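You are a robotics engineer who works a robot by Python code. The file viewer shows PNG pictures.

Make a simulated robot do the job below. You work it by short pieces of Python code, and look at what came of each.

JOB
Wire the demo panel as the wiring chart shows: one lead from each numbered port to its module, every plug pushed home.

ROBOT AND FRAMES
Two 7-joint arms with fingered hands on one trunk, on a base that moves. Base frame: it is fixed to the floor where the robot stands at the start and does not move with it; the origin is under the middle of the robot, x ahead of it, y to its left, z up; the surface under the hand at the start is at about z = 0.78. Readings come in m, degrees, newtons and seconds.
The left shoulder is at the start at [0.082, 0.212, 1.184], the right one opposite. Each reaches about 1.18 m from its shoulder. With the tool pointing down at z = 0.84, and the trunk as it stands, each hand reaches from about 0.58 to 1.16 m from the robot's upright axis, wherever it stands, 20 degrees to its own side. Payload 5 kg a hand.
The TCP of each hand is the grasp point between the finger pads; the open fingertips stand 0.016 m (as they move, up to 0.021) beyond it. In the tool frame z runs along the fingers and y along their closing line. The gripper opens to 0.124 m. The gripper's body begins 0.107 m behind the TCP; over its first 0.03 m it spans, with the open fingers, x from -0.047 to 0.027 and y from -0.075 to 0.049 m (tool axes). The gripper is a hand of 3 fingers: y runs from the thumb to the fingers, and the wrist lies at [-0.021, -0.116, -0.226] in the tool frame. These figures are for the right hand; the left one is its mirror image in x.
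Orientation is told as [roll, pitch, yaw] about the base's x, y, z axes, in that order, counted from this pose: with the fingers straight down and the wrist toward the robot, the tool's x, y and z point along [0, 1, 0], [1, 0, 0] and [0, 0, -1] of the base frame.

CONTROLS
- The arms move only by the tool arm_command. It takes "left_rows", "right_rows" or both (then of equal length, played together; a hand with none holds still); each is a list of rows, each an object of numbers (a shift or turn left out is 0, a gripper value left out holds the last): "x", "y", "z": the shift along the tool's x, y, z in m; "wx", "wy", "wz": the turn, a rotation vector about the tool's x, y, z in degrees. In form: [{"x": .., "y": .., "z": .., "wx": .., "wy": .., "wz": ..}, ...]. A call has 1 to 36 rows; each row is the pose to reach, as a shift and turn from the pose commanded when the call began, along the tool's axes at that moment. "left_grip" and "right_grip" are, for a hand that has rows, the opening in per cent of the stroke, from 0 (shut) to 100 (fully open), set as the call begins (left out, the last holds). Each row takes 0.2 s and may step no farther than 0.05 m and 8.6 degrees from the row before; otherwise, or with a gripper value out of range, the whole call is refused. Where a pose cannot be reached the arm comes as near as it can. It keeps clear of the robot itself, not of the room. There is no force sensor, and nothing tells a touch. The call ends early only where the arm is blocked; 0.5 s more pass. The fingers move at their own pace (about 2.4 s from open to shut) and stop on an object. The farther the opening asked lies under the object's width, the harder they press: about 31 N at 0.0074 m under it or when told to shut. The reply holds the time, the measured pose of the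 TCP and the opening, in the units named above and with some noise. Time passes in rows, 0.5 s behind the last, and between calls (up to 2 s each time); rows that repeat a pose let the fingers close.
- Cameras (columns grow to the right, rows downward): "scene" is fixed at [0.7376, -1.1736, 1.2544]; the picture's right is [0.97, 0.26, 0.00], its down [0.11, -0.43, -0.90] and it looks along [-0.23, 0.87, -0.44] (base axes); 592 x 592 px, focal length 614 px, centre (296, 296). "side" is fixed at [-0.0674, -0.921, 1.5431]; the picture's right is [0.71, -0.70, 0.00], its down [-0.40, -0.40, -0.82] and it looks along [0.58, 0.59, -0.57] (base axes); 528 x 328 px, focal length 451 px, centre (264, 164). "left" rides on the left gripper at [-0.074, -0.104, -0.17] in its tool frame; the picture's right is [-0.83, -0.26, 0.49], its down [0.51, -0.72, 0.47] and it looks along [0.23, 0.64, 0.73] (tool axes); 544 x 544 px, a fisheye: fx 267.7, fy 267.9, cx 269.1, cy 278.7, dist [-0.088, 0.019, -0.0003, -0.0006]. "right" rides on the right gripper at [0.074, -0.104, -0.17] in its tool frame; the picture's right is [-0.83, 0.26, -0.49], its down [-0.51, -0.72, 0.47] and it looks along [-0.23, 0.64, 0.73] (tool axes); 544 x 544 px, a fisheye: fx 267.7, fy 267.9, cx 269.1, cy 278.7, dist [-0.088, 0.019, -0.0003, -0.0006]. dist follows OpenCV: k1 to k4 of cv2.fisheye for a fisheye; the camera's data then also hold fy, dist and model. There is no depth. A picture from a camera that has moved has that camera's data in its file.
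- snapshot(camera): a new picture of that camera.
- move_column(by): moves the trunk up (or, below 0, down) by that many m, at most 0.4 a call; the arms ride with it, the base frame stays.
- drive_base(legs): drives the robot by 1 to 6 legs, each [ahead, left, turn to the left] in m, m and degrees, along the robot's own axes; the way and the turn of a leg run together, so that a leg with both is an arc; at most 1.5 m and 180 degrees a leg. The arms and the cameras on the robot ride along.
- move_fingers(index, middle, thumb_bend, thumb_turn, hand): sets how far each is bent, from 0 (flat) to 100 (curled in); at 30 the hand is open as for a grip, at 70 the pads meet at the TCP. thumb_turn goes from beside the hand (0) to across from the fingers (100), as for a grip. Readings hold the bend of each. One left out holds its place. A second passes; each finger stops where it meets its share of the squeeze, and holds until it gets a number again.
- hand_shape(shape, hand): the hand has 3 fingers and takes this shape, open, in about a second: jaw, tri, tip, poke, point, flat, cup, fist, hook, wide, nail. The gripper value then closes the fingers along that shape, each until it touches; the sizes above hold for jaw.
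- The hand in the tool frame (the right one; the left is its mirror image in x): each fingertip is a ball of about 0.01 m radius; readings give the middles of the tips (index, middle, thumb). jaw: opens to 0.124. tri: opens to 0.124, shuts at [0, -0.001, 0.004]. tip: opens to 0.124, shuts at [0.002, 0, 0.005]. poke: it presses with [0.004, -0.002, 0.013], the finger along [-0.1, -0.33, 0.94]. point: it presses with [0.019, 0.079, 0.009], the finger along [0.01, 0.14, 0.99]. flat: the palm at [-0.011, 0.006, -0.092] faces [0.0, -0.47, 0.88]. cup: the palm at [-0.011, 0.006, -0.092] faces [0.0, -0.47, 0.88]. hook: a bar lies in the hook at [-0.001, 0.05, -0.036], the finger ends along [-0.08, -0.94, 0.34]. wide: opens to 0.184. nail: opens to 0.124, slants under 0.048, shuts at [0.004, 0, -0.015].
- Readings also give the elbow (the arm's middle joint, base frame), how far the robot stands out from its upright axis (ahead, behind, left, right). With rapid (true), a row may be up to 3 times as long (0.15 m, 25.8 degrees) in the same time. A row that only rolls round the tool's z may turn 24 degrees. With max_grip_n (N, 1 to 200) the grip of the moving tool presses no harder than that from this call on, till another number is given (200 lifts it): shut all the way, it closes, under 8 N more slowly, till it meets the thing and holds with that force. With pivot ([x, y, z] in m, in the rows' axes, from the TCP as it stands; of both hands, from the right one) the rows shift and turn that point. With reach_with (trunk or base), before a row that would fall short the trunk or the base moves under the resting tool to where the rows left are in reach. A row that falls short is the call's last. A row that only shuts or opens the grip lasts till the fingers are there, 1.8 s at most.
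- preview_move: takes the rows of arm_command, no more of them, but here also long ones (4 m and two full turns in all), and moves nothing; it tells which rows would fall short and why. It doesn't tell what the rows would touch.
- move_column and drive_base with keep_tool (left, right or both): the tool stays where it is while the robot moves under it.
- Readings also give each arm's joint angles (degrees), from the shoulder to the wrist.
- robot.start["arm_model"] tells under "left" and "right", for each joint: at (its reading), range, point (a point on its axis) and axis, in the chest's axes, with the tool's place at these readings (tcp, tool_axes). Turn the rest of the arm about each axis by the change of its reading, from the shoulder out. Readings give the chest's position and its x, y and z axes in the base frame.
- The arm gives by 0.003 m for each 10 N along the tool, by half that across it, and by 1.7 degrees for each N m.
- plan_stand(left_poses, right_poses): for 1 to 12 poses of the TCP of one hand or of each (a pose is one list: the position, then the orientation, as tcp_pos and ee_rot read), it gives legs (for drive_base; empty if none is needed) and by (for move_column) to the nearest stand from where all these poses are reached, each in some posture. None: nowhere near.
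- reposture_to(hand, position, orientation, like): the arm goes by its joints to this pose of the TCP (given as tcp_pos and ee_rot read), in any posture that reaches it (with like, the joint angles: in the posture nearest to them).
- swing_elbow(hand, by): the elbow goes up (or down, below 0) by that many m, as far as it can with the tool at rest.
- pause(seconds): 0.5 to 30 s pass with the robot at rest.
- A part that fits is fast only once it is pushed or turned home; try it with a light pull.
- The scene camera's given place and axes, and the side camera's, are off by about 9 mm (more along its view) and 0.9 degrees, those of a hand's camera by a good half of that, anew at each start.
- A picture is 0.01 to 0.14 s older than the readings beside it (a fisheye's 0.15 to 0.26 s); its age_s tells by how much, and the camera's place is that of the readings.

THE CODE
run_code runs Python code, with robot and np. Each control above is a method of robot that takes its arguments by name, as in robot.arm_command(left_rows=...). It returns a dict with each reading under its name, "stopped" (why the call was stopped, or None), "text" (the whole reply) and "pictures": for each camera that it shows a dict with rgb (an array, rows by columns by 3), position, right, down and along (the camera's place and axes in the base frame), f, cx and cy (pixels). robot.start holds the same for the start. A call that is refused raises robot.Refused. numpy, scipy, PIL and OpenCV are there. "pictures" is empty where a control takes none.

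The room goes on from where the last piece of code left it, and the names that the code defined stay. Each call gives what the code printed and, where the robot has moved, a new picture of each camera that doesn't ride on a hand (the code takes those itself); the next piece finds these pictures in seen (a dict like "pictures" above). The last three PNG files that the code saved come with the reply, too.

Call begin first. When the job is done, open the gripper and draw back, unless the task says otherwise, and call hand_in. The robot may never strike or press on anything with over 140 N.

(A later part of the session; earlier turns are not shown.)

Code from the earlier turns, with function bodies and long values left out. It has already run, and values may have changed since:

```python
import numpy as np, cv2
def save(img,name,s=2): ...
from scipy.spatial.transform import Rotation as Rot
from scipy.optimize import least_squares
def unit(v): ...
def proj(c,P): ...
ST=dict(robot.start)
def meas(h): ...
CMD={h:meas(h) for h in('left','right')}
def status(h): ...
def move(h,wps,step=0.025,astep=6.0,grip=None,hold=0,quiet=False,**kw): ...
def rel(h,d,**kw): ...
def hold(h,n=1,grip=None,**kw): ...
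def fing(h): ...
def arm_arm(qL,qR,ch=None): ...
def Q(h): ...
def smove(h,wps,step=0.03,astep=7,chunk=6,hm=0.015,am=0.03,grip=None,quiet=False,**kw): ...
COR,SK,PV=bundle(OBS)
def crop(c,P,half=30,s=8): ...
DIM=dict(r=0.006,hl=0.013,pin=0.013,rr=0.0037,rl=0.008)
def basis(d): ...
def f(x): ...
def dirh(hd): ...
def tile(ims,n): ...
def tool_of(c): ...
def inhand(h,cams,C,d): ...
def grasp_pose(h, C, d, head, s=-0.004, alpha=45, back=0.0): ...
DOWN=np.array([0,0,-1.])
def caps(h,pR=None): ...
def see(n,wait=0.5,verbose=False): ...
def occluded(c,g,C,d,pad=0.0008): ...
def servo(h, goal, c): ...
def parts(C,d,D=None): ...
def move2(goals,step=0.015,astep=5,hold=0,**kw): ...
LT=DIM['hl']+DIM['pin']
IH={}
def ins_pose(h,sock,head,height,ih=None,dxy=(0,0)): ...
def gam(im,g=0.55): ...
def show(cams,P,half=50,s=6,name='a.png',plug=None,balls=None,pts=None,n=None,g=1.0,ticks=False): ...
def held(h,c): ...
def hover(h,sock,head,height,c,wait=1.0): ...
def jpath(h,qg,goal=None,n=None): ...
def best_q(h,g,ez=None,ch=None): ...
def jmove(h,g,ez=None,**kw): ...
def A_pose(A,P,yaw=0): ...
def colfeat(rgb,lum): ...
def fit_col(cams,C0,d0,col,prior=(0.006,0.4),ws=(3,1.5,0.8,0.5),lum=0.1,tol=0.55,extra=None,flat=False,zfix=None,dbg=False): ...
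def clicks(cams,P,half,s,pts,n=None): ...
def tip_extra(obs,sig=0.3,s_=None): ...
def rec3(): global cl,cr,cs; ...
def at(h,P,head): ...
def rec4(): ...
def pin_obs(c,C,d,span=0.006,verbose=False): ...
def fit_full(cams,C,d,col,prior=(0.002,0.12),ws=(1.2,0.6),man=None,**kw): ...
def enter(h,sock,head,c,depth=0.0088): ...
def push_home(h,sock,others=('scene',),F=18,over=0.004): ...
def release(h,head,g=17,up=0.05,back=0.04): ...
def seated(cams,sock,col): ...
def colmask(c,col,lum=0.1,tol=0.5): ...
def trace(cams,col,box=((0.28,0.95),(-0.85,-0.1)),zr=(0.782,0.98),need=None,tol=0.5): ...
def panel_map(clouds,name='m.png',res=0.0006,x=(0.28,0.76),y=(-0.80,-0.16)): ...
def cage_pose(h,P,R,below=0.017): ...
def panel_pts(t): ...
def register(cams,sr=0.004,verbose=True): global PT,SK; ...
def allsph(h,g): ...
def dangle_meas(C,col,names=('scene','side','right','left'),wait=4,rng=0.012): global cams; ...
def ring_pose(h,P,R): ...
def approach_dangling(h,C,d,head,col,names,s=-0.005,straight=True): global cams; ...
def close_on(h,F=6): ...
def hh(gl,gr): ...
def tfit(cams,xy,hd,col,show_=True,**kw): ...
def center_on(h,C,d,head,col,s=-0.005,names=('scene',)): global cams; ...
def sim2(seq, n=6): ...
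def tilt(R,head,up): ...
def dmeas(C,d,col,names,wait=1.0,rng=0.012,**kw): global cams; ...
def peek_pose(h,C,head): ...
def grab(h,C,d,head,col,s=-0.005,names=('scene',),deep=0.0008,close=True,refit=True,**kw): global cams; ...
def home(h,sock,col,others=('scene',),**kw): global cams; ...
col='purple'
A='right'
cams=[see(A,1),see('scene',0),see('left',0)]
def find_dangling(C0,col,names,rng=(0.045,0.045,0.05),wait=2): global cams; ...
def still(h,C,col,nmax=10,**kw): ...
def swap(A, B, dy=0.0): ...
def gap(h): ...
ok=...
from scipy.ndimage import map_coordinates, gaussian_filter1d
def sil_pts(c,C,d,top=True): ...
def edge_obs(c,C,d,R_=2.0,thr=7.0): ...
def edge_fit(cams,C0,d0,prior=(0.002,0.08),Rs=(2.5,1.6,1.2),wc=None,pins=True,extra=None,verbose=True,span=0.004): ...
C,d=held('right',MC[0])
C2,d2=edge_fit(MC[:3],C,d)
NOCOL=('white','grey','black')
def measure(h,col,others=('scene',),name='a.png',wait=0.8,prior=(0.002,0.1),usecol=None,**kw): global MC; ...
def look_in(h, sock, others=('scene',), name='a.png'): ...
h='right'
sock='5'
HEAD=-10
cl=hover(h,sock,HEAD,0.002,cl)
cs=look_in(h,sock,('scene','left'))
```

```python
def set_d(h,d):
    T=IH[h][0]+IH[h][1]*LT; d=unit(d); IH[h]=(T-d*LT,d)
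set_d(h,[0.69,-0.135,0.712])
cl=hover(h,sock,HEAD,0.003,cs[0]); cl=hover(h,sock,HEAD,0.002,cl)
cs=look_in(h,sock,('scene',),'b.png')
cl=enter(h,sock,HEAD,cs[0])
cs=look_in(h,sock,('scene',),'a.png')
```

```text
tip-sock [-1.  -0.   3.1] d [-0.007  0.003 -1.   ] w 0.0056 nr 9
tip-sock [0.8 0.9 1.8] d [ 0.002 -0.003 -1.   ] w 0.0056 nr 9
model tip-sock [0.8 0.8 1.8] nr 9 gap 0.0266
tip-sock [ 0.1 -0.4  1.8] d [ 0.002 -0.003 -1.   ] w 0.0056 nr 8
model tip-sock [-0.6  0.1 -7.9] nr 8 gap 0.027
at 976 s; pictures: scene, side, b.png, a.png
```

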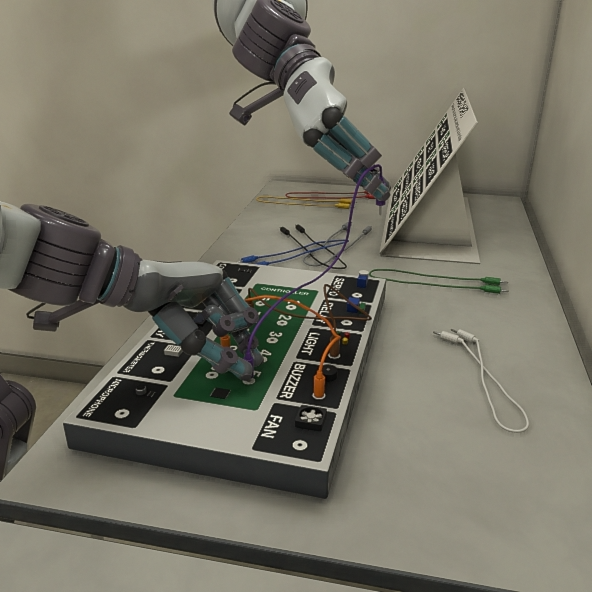

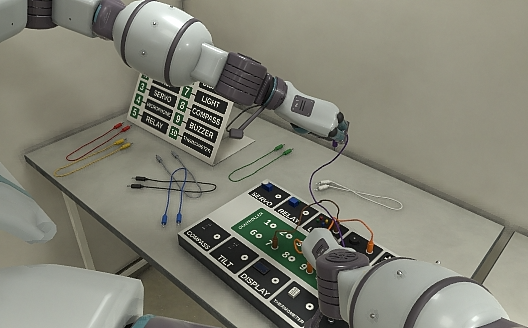

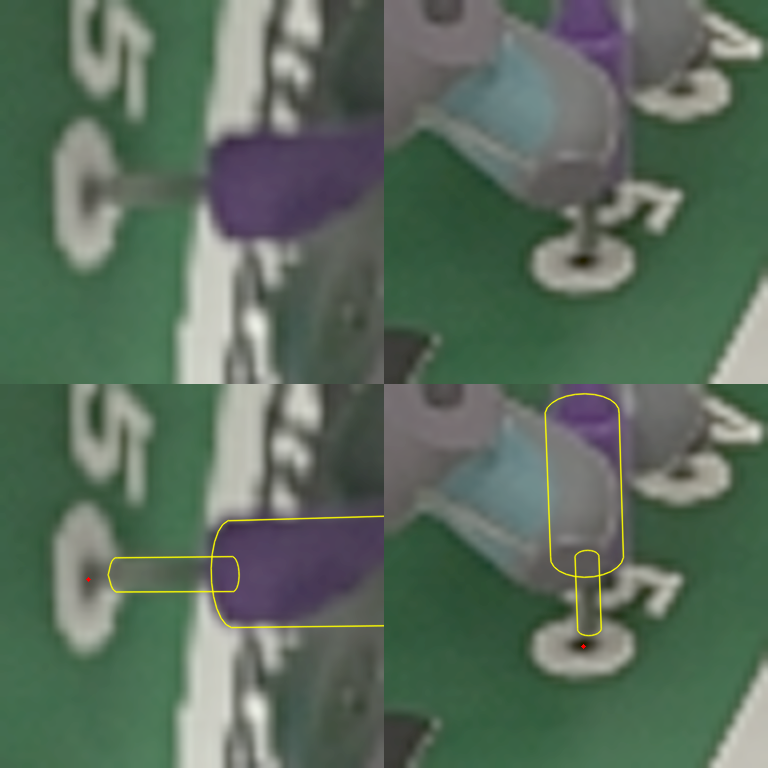

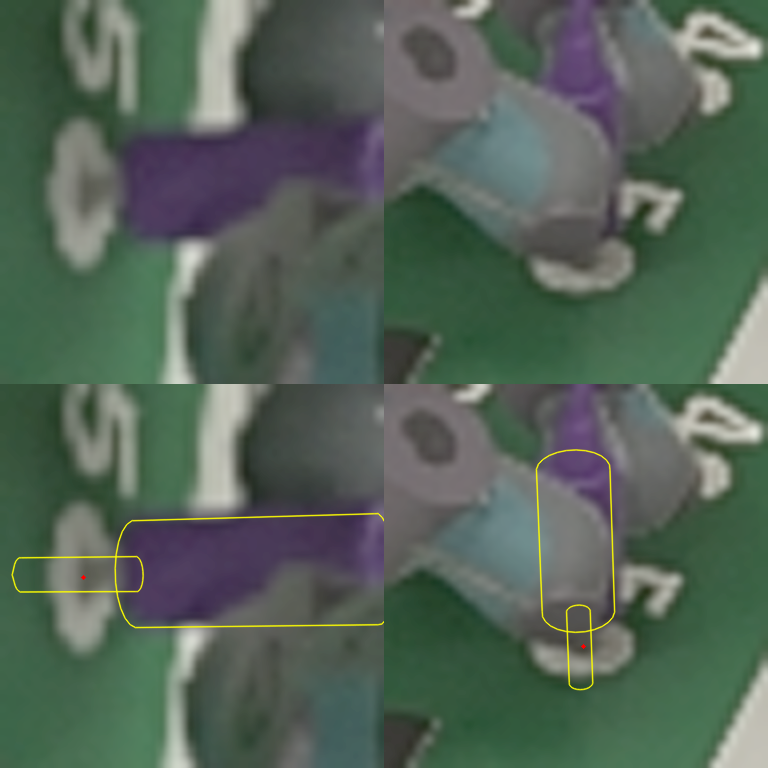

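```python
def home(h,sock,col,others=('scene',),**kw):
    global cams
    ims=push_home(h,sock,others,**kw)
    hold(h,1,17,max_grip_n=6)
    cams=[see(h,0.5)]+[see(o,0) for o in others]; Cs=SK[sock]+[0,0,0.0138]
    C,d=edge_fit(cams[:1],Cs,DOWN,prior=(0.002,0.01),pins=False,extra=lambda C_,d_:(C_-SK[sock])[:2]/0.0002); print(sock,'seated centre mm',((C-SK[sock])*1000).round(1),'nr',cams[0].get('nr'))
    out=[]
    for k in cams:
        im,ff,_=crop(k,SK[sock]+[0,0,0.014],26,7); im=gam(im,0.6)
        h_=cv2.convexHull((ff(proj(k,parts(Cs,DOWN)[0]))*16).astype(np.int32)); im2=im.copy(); cv2.polylines(im2,[h_],True,(255,255,0),1,cv2.LINE_AA,4); out.append(np.hstack([im,im2]))
    save(np.hstack(ims+[np.vstack(out)]),'a.png',1); return (C-SK[sock])[2]
home(h,sock,col)
```

```text
model tip-sock [ -0.9   0.9 -13.1] w 0.0024 nr 7 [ 0.0071  0.0113  0.0063 -0.0062 -0.0123  0.0027]
edges [('ri', 11, 4)] pins [] moved [-0.   0.  -2.3] tip [-0.   0.  -2.3]
5 seated centre mm [-0.   0.  11.5] nr 7
at 982 s; pictures: scene, side, a.png
```

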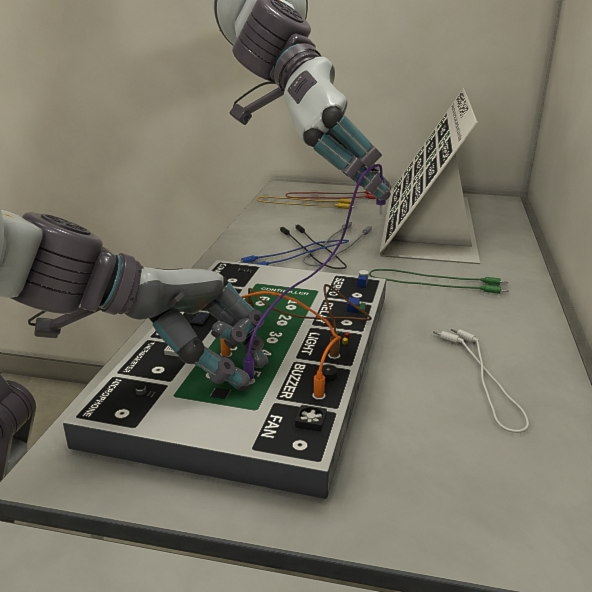

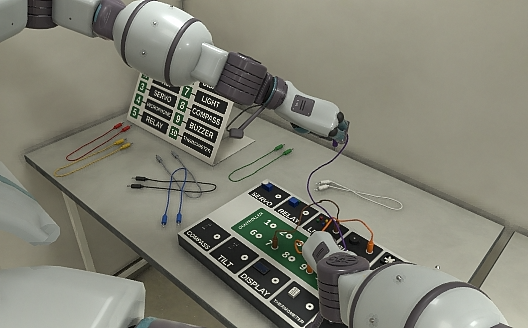

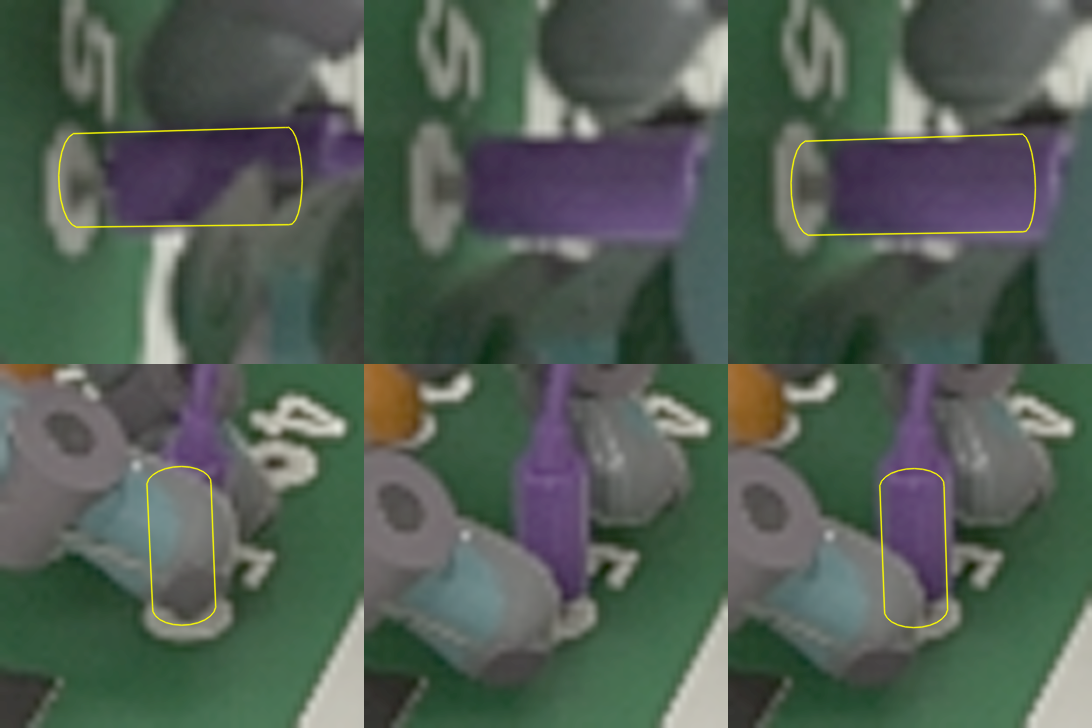

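```python
def regrip(h,sock,head,zc=0.0183,s=-0.005,deep=0.0):
    C=SK[sock]+[0,0,zc]; g=grasp_pose(h,C,DOWN,head,s=s,back=-deep)
    for k in range(3):
        c=see(h,0.5); er=g[0]-tool_of(c)[0]; print('err',(er*1000).round(1),c.get('nr'))
        if np.linalg.norm(er)<0.0007: break
        move(h,[servo(h,g,c)],step=0.004,hold=1,quiet=True)
    p,R=tool_of(c if k<2 else see(h,0.5)); IH[h]=(R.T@(C-p),R.T@DOWN)
    hold(h,1,10,max_grip_n=6); hold(h,1,0,max_grip_n=6); hold(h,1); fing(h)
regrip(h,sock,HEAD)
hold(h,1,0,max_grip_n=20); hold(h,1); fing(h)
cs=look_in(h,sock,('scene',),'b.png')
```

```text
err [-2.1 -0.1  8.1] 7
err [0.  0.3 0.6] 7
tip 0.0046 [66.0, 100.0, 68.0, 100.0] [[0.0028, 0.0133, 0.0055], [-0.0129, -0.0032, -0.0698], [0.0002, -0.0154, 0.0039]]
tip 0.0041 [66.0, 100.0, 68.0, 100.0] [[0.0032, 0.0118, 0.0061], [-0.0126, -0.0031, -0.0703], [-0.0001, -0.0129, 0.0032]]
model tip-sock [-0.1  0.2 -8.6] nr 7 gap 0.0247
at 989 s; pictures: scene, side, b.png
```

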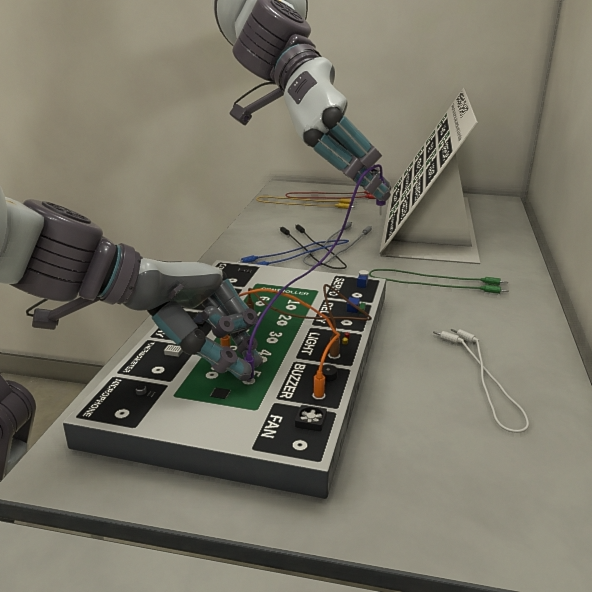

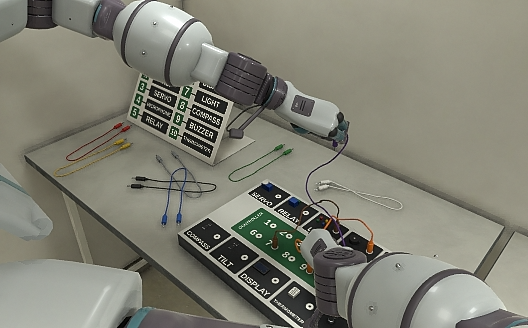

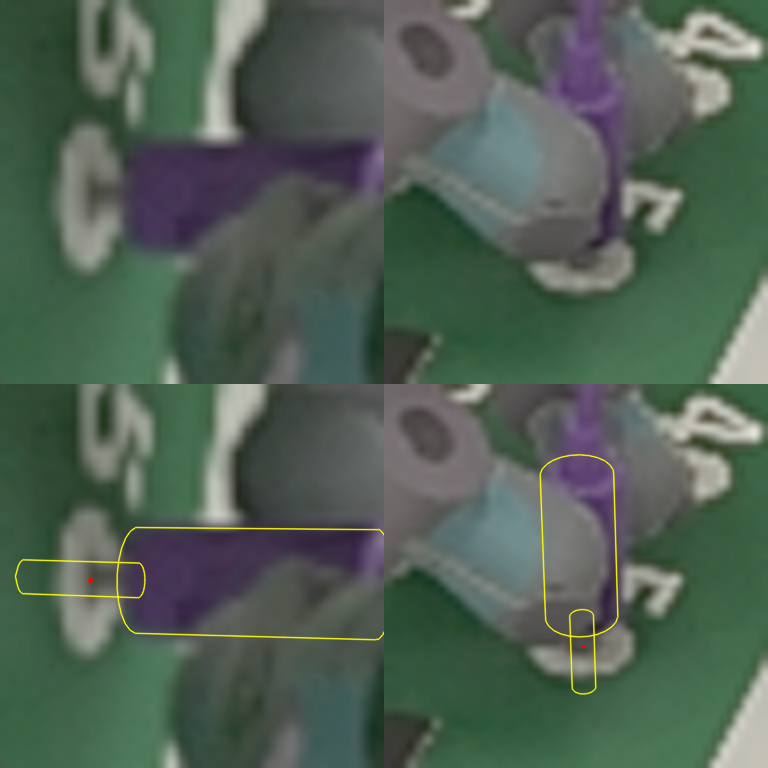

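```python
ims=[]
def strip(h,sock,others=('scene',)):
    c=see(h,0.5); C,d=held(h,c); print('model tip',((C+d*LT-SK[sock])*1000).round(1),'cmd-meas z',round((CMD[h][0]-tool_of(c)[0])[2]*1000,1),np.array(ST[h+'_fingertips'])[[0,2]].ravel())
    return np.vstack([gam(crop(k,SK[sock]+[0,0,0.012],22,6)[0],0.6) for k in [c]+[see(o,0) for o in others]])
rel(h,-dirh(HEAD)*0.0007+[0,0,-0.003],step=0.0015,hold=1,quiet=True); ims.append(strip(h,sock))
for k in range(3):
    rel(h,[0,0,-0.0025],step=0.0015,hold=1,quiet=True); ims.append(strip(h,sock))
save(np.hstack(ims),'a.png',1)
```

```text
model tip [-0.8  0.6 -9. ] cmd-meas z -1.8 [ 0.0032  0.0118  0.0061 -0.0013 -0.0123  0.0034]
model tip [ -0.5   0.8 -10. ] cmd-meas z -3.3 [ 0.0032  0.0118  0.0061 -0.0013 -0.0123  0.0034]
model tip [ -0.4   1.4 -11. ] cmd-meas z -4.9 [ 0.0032  0.0118  0.0061 -0.0021 -0.0125  0.0031]
model tip [ -0.8   1.6 -11.9] cmd-meas z -6.4 [ 0.0032  0.0118  0.0061 -0.0032 -0.0129  0.0033]
at 994 s; pictures: scene, side, a.png
```

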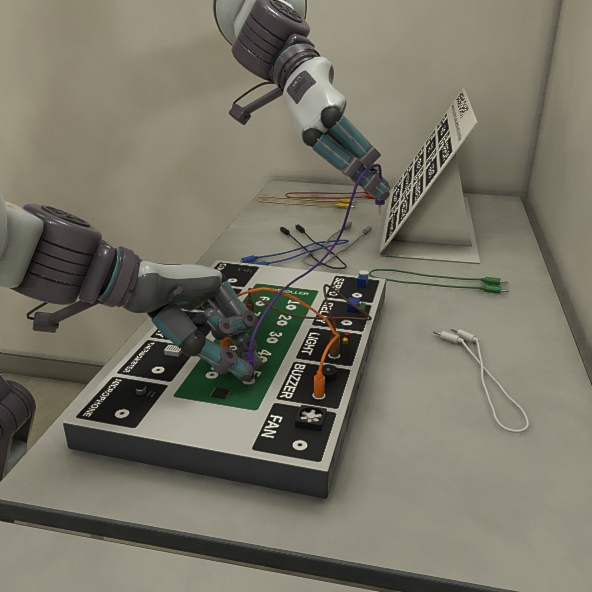

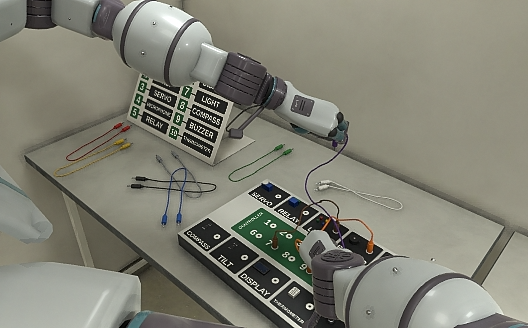

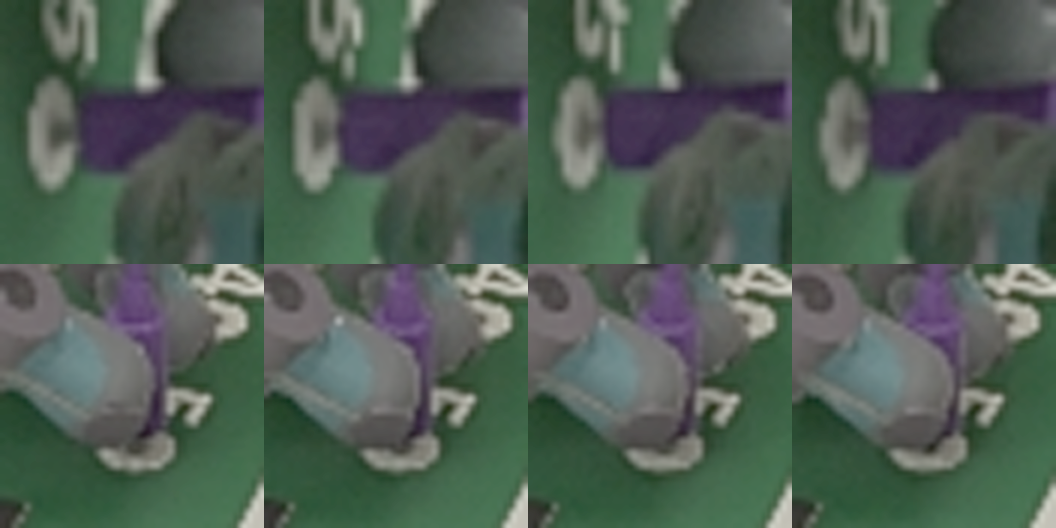

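```python
pm,Rm=meas(h); pc,Rc=CMD[h]
print('dp mm',((pm-pc)*1000).round(1),'rot deg (base)',np.degrees(Rot.from_matrix(Rm@Rc.T).as_rotvec()).round(2))
S=caps(h); 
for k in ('9','7'):
    top=SK[k]+[0,0,0.0265]; P=np.array([top+[0,0,z] for z in (0,0.004,0.008)]); r=np.array([0.0055,0.0033,0.0025])
    D=np.linalg.norm(S[:,None,:3]-P[None],axis=2)-S[:,3:4]-r; i=np.unravel_index(D.argmin(),D.shape); print(k,D.min().round(4),i,S[i[0]].round(3))
cs=[see('right',0.5),see('scene',0),see('left',0),see('side',0)]
show(cs,SK['9']+[0.02,-0.02,0.03],60,5,'a.png',n=2,g=0.7)
```

```text
dp mm [-1.5  0.9  5.7] rot deg (base) [ 0.31 -0.22 -0.07]
9 0.008 (np.int64(19), np.int64(2)) [ 0.474 -0.531  0.875  0.014]
7 0.0833 (np.int64(21), np.int64(0)) [ 0.462 -0.527  0.886  0.014]
at 995 s; pictures: scene, side, a.png
```

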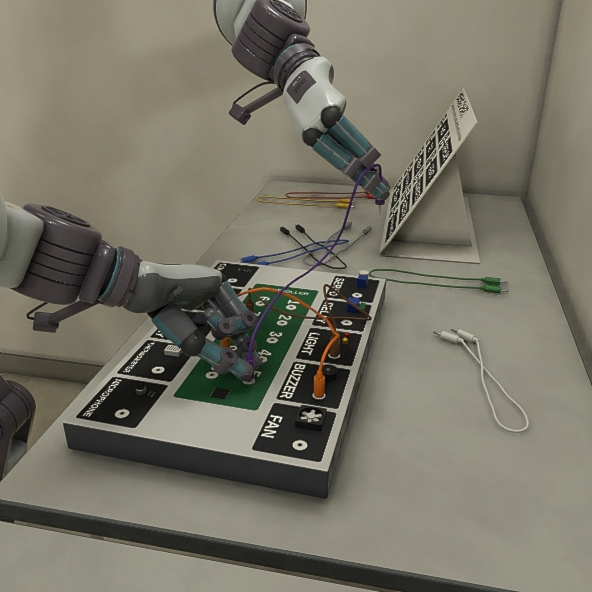

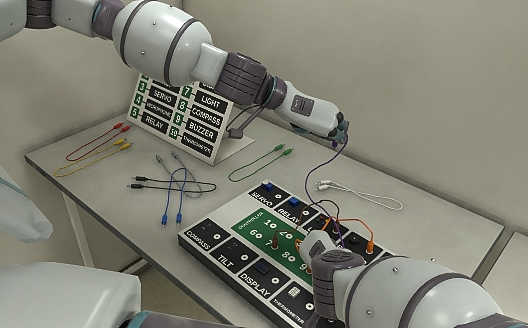

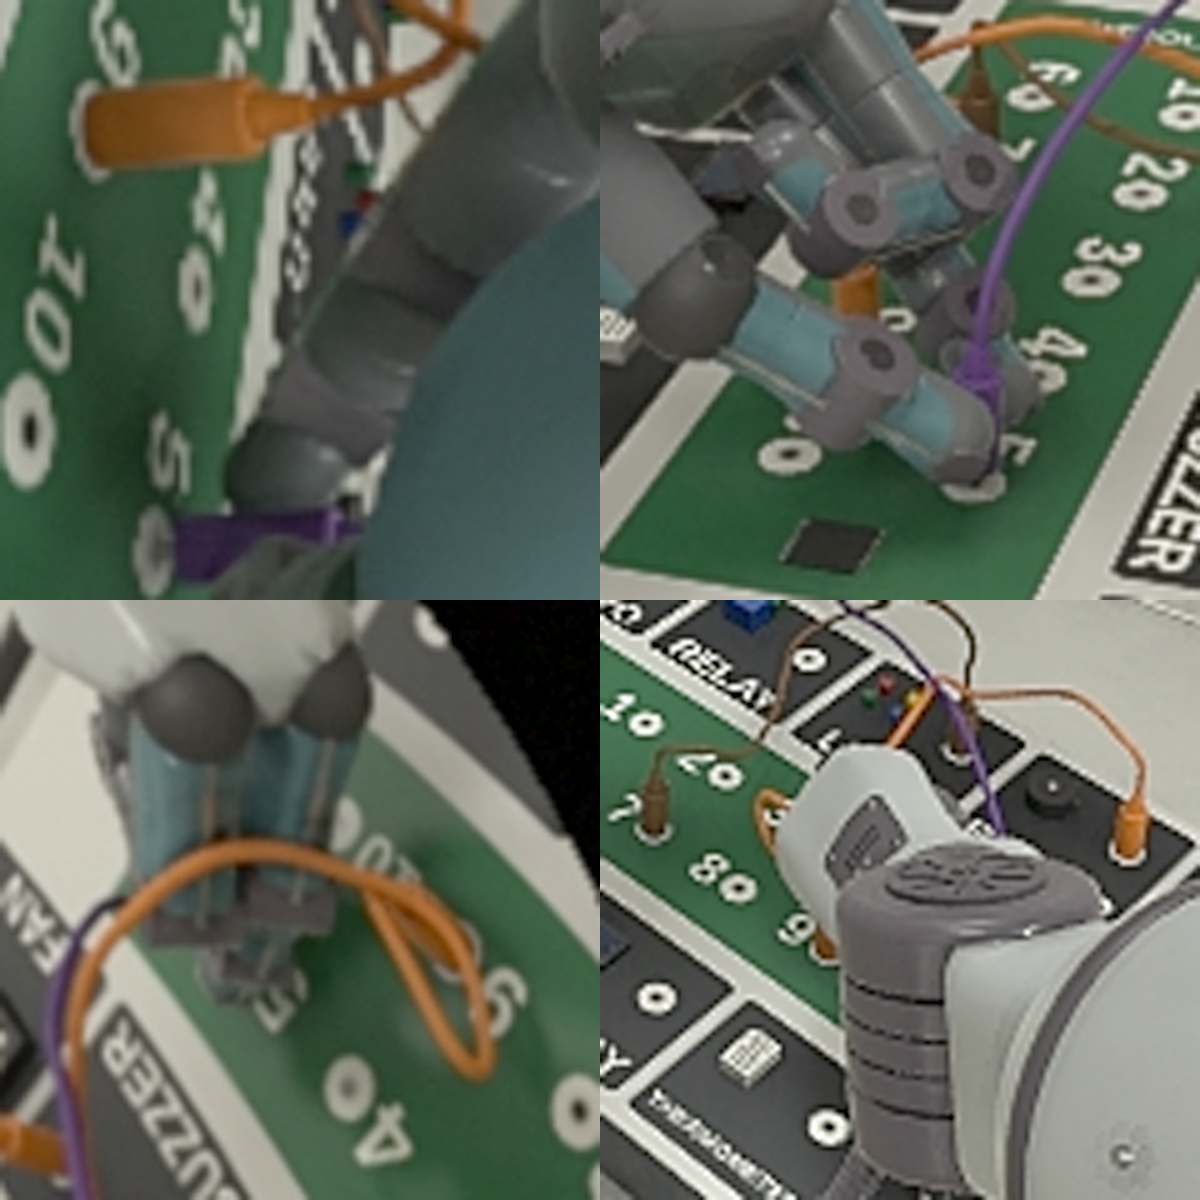

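```python
ims=[]; lat=dirh(HEAD+90)
for dv in (-dirh(HEAD)*0.0012,-lat*0.0012,-dirh(HEAD)*0.001):
    rel(h,dv,step=0.001,hold=1,quiet=True); ims.append(strip(h,sock))
save(np.hstack(ims),'a.png',1.4)
```

```text
model tip [ -1.2   1.5 -12.4] cmd-meas z -6.0 [ 0.0032  0.0118  0.0061 -0.0032 -0.0129  0.0033]
model tip [ -1.4   1.2 -12.4] cmd-meas z -6.0 [ 0.0027  0.0124  0.0058 -0.0032 -0.0129  0.0033]
model tip [ -1.6   1.3 -12.4] cmd-meas z -6.0 [ 0.0037  0.0117  0.005  -0.0032 -0.0129  0.0033]
at 998 s; pictures: scene, side, a.png
```

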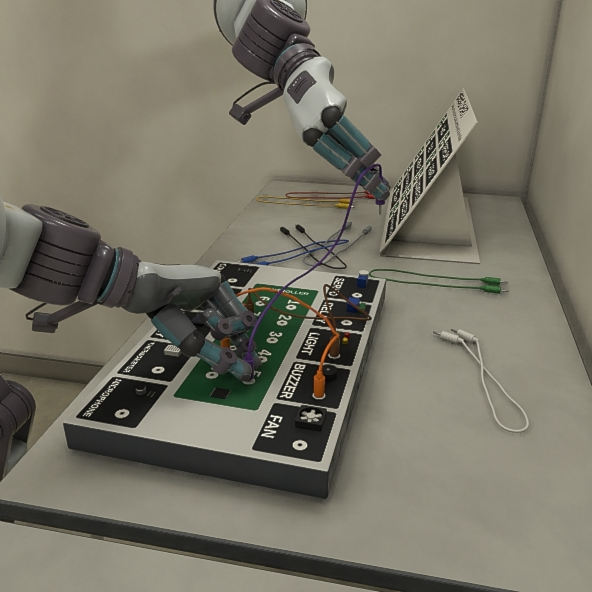

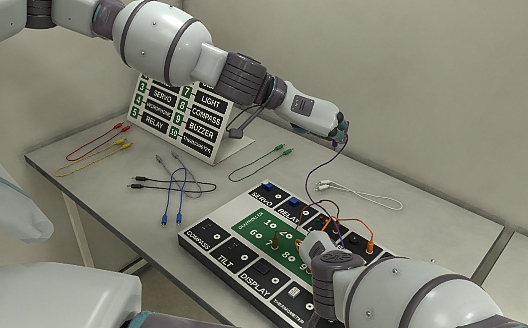

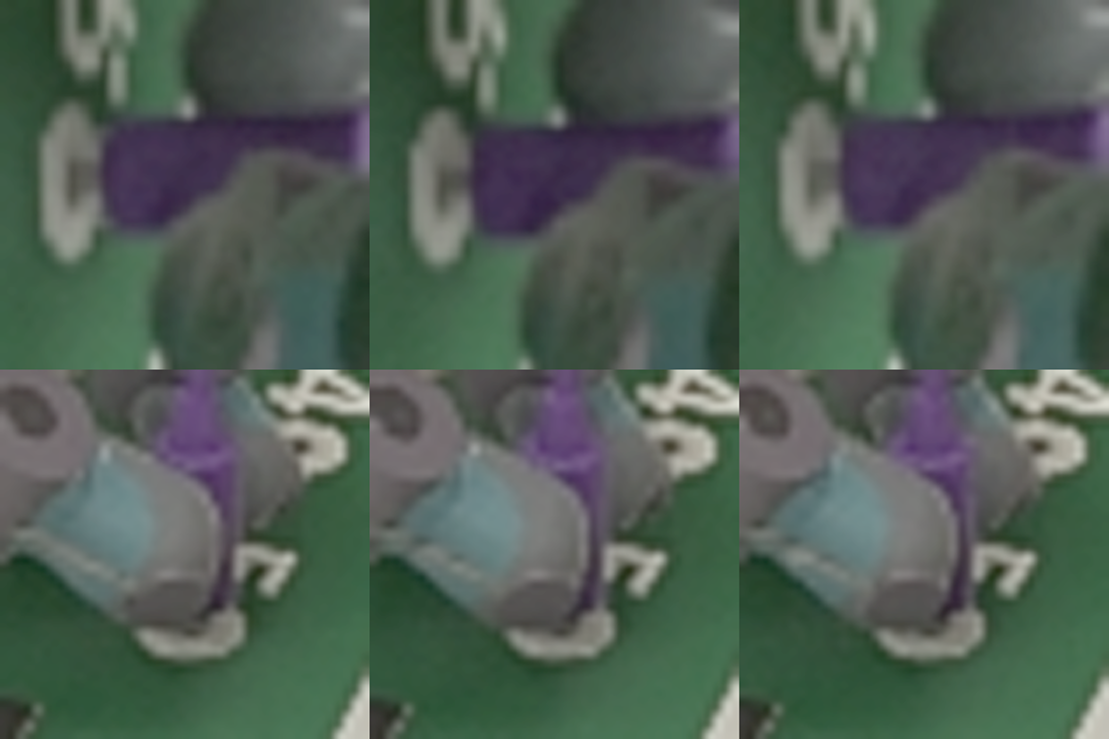

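```python
rel(h,dirh(HEAD)*0.0022+lat*0.0012+[0,0,0.0085],step=0.003,hold=1,quiet=True)
hold(h,1,17,max_grip_n=6)
rel(h,-dirh(HEAD)*0.016+[0,0,0.008],step=0.005,hold=1,quiet=True)
cs=[see('right',0.5),see('scene',0),see('left',0)]
C,d=fit_col(cs[:2],SK['5']+[0,0,0.019],DOWN,col,prior=(0.003,0.1),ws=(0.8,0.5)); C,d=edge_fit(cs[:2],C,d,pins=False); print((C-SK['5'])*1000,d,(C+d*LT-SK['5'])*1000)
show(cs,SK['5']+[0,0,0.014],26,10,'a.png',plug=(C,d),g=0.7,ticks=True); show(cs,SK['5']+[0,0,0.014],26,10,'b.png',g=0.7)
register(cs[:2])
```

```text
edges [('ri', 13, 4), ('sc', 23, 6)] pins [] moved [-0.4  0.3 -0.9] tip [ 0.5  0.9 -0.9]
[-0.2551  0.6462 17.1722] [ 0.0411 -0.0477 -0.998 ] [ 0.8419 -0.6272 -9.4748]
panel shift mm [-7.67 -5.18] turn deg -1.954 n 18 rms 0.02
at 1002 s; pictures: scene, side, a.png, b.png
```

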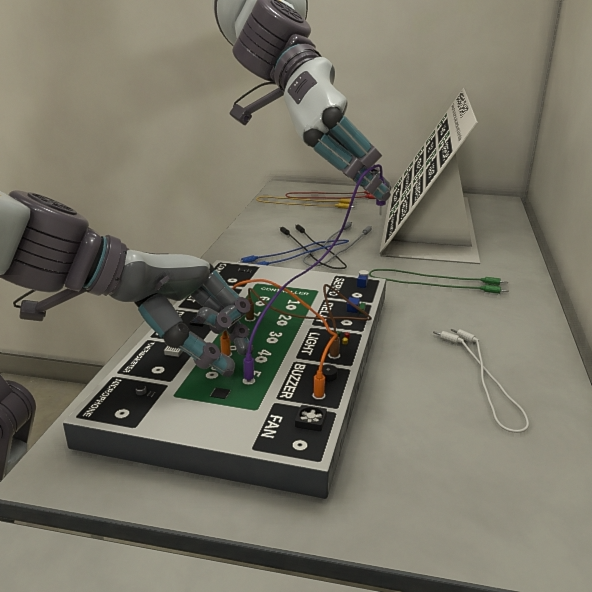

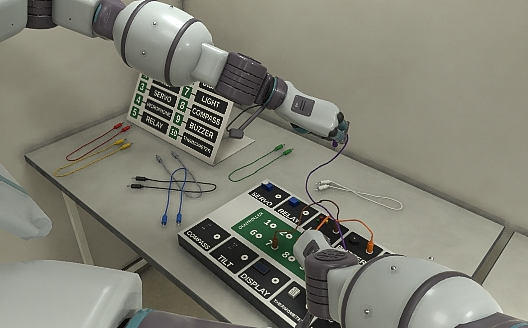

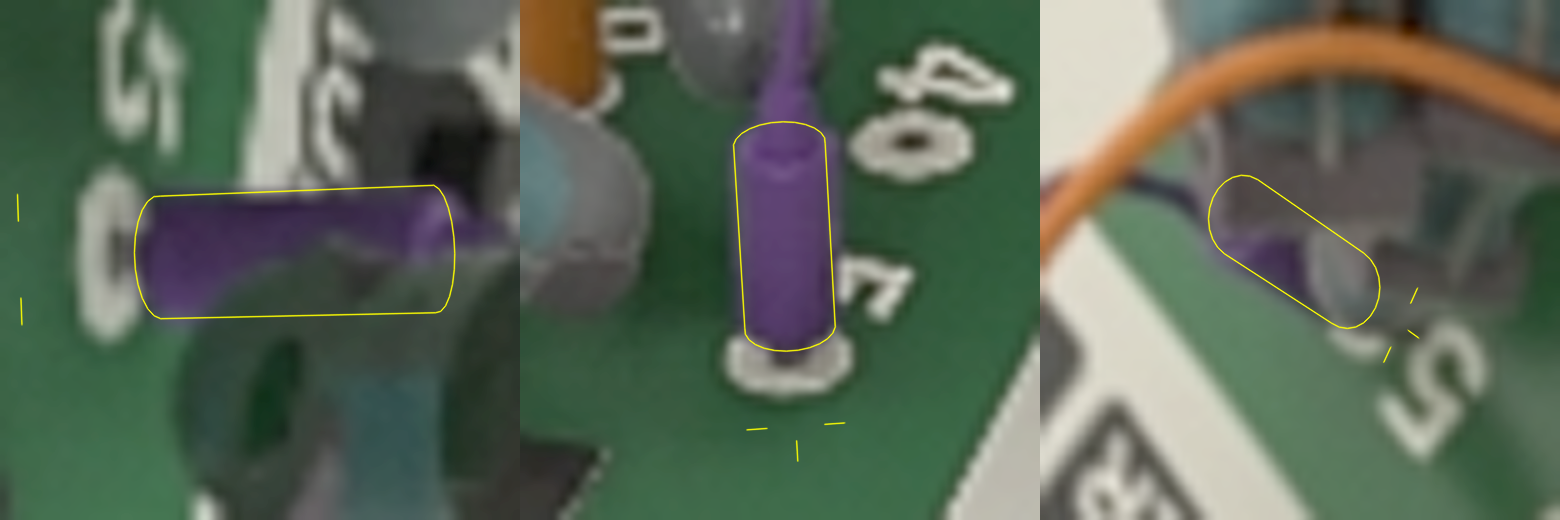

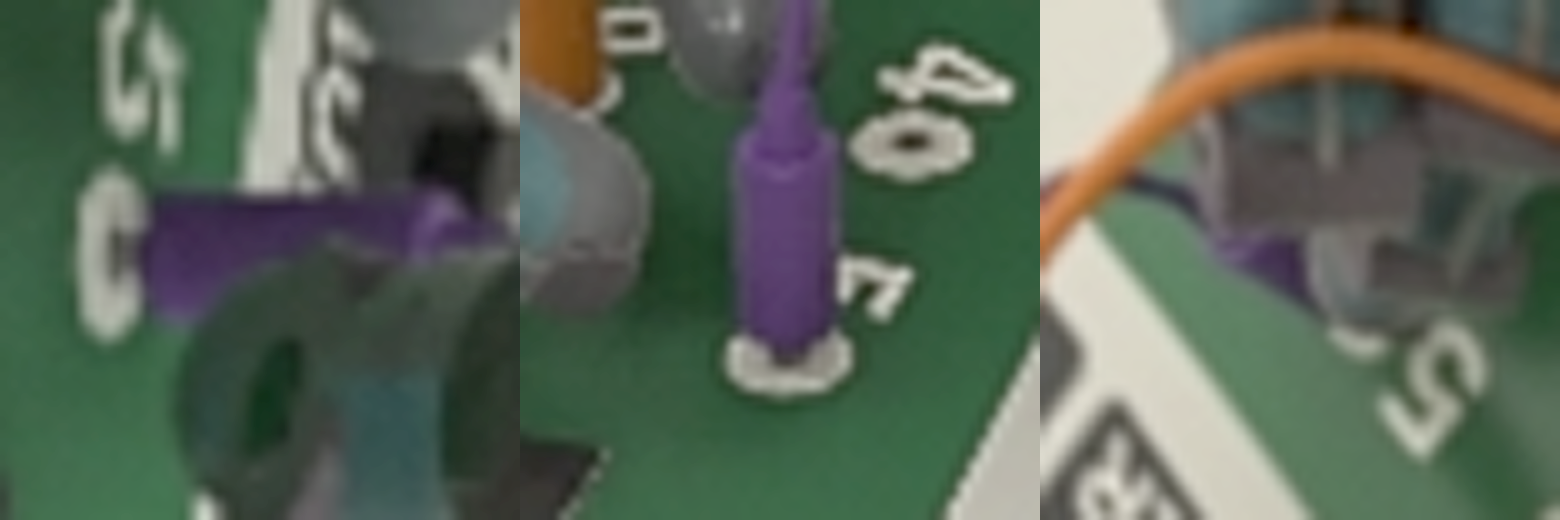

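```python
def shoulder_grip(h,sock,head,zc=0.0175,alpha=30,s=-0.020,F=14,back=0.012):
    C=SK[sock]+[0,0,zc]; hold(h,1,17,max_grip_n=6)
    g=grasp_pose(h,C,DOWN,head,s=s,alpha=alpha)
    if back and not smove(h,[(g[0]-dirh(head)*back+[0,0,0.003],g[1])],step=0.006,astep=4,hm=0.003,quiet=True): return False
    for k in range(3):
        c=see(h,0.5); er=g[0]-tool_of(c)[0]; print('err',(er*1000).round(1),c.get('nr'))
        if np.linalg.norm(er)<0.0008: break
        move(h,[servo(h,g,c)],step=0.004,hold=1,quiet=True)
    p,R=tool_of(c if k<2 else see(h,0.5)); IH[h]=(R.T@(C-p),R.T@DOWN)
    hold(h,1,8,max_grip_n=5); hold(h,1,0,max_grip_n=5); hold(h,1); hold(h,1,0,max_grip_n=F); hold(h,1); fing(h); return True
ims=[]
if shoulder_grip(h,sock,HEAD):
    status(h); ims.append(strip(h,sock))
    for dz in (0.005,0.003,0.003):
        rel(h,[0,0,-dz],step=0.0015,hold=1,quiet=True); ims.append(strip(h,sock))
    save(np.hstack(ims),'a.png',1.4)
```

```text
err [13.  -4.  -3.3] 4
err [ 0.7  0.3 -0.3] 4
tip 0.0001 [67.0, 100.0, 70.0, 100.0] [[0.0054, 0.0096, 0.0056], [-0.0117, -0.003, -0.0699], [0.0015, -0.0097, 0.004]]
right p [ 0.5024 -0.5795  0.8654] rpy [-59.9, -5.6, 79.7] w 0.0001 q [90.6, 51.3, -115.8, 116.9, -33.1, -40.4, 44.6] elb [0.1782, -1.0341, 1.211]
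model tip [-0.   0.7 -8.1] cmd-meas z -1.7 [ 0.0054  0.0096  0.0056  0.0015 -0.0097  0.004 ]
model tip [  0.1   1.5 -12.1] cmd-meas z -2.7 [ 0.0054  0.0096  0.0056  0.0004 -0.0101  0.0044]
model tip [ -0.4   1.8 -13.3] cmd-meas z -4.4 [ 0.0054  0.0096  0.0056  0.0004 -0.0101  0.0044]
model tip [ -0.5   1.8 -13.7] cmd-meas z -7.0 [ 0.0054  0.0096  0.0056 -0.0009 -0.0105  0.0046]
at 1013 s; pictures: scene, side, a.png
```

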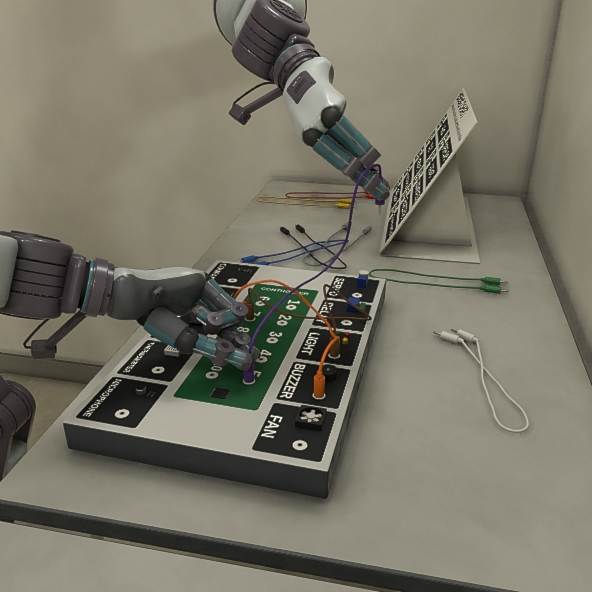

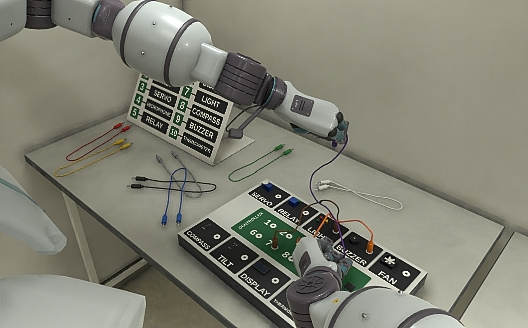

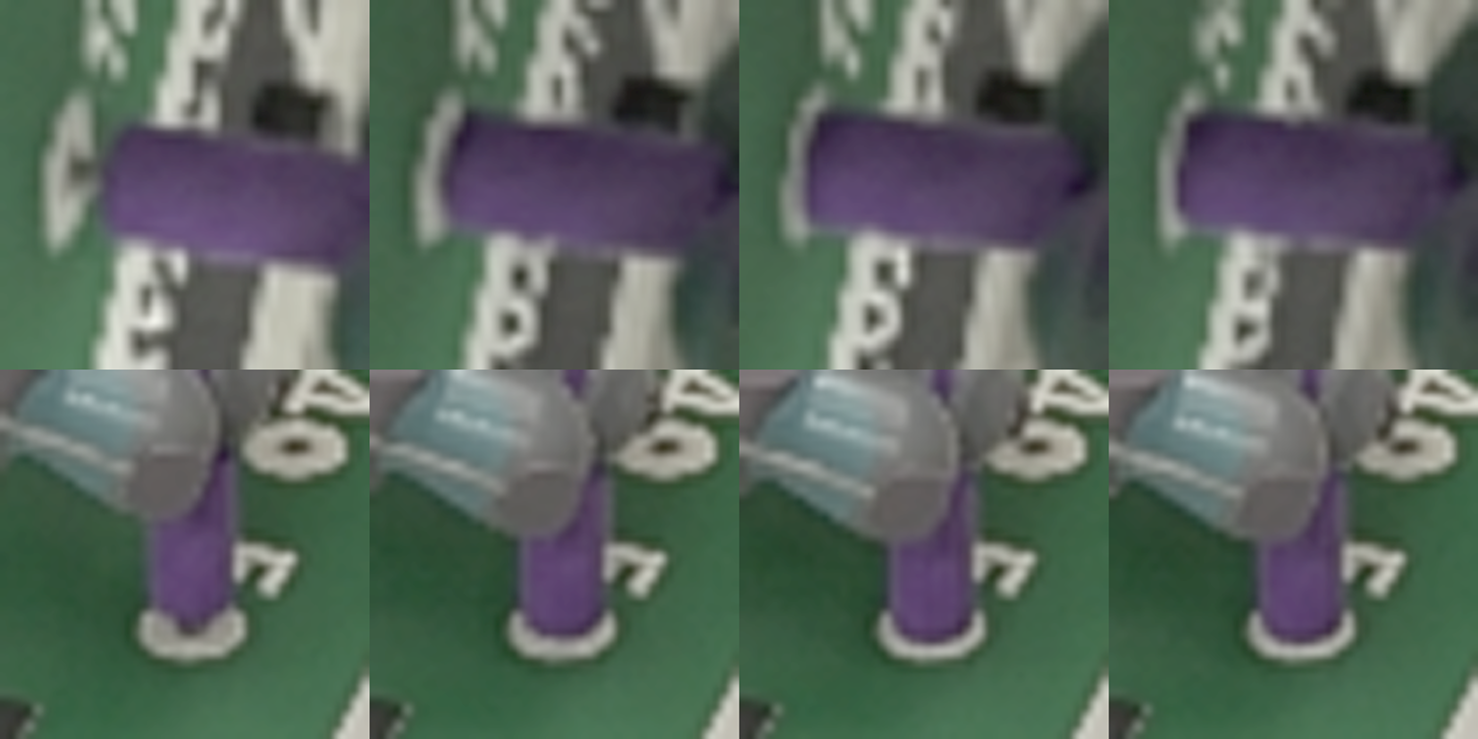

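```python
rel(h,[0,0,0.006],step=0.003,quiet=True)
hold(h,1,17,max_grip_n=6)
cs=[see(h,0.5),see('scene',0)]
show(cs,SK[sock]+[0,0,0.014],26,8,'a.png',plug=(SK[sock]+[0,0,0.0138],DOWN),g=0.7,ticks=True)
release(h,HEAD)
print(smove(h,[(CMD[h][0]+[0,-0.04,0.04],CMD[h][1]),at(h,[0.53,-0.73,0.98],-10) if False else grasp_pose(h,[0.54,-0.72,1.02],DOWN,-10)],step=0.02))
measure('left',col,('scene','right'),name='b.png')
save(np.hstack([MC[0]['rgb'],MC[2]['rgb']]),'c.png',1.6)
```

```text
right p [ 0.5364 -0.7179  1.0277] rpy [-45.0, -5.1, 78.3] w 0.0228 q [133.2, 64.1, -137.4, 118.9, 17.2, -12.3, 21.7] elb [0.0927, -1.1018, 1.3933]
   arm (0.173, 'mini') hand (0.196, 'panel') aa 0.153
True
edges [('le', 10, 4), ('sc', 8, 4), ('ri', 13, 4)] pins [('le', np.float64(-0.0)), ('le', np.float64(0.0)), ('le', np.float64(0.0)), ('sc', np.float64(0.1)), ('sc', np.float64(-0.0)), ('sc', np.float64(0.0)), ('ri', np.float64(-0.2))] moved [-0.3  0.3 -0.7] tip [ 0.4 -1.  -0.7]
IH (array([-0.0046, -0.0006,  0.008 ]), array([-0.6552, -0.1636,  0.7375])) tip change mm [ 1.  -0.5  1.9] nr [7, None, 9] d [ 0.062  0.013 -0.998] gap 0.0275
at 1022 s; pictures: scene, side, a.png, b.png, c.png
```

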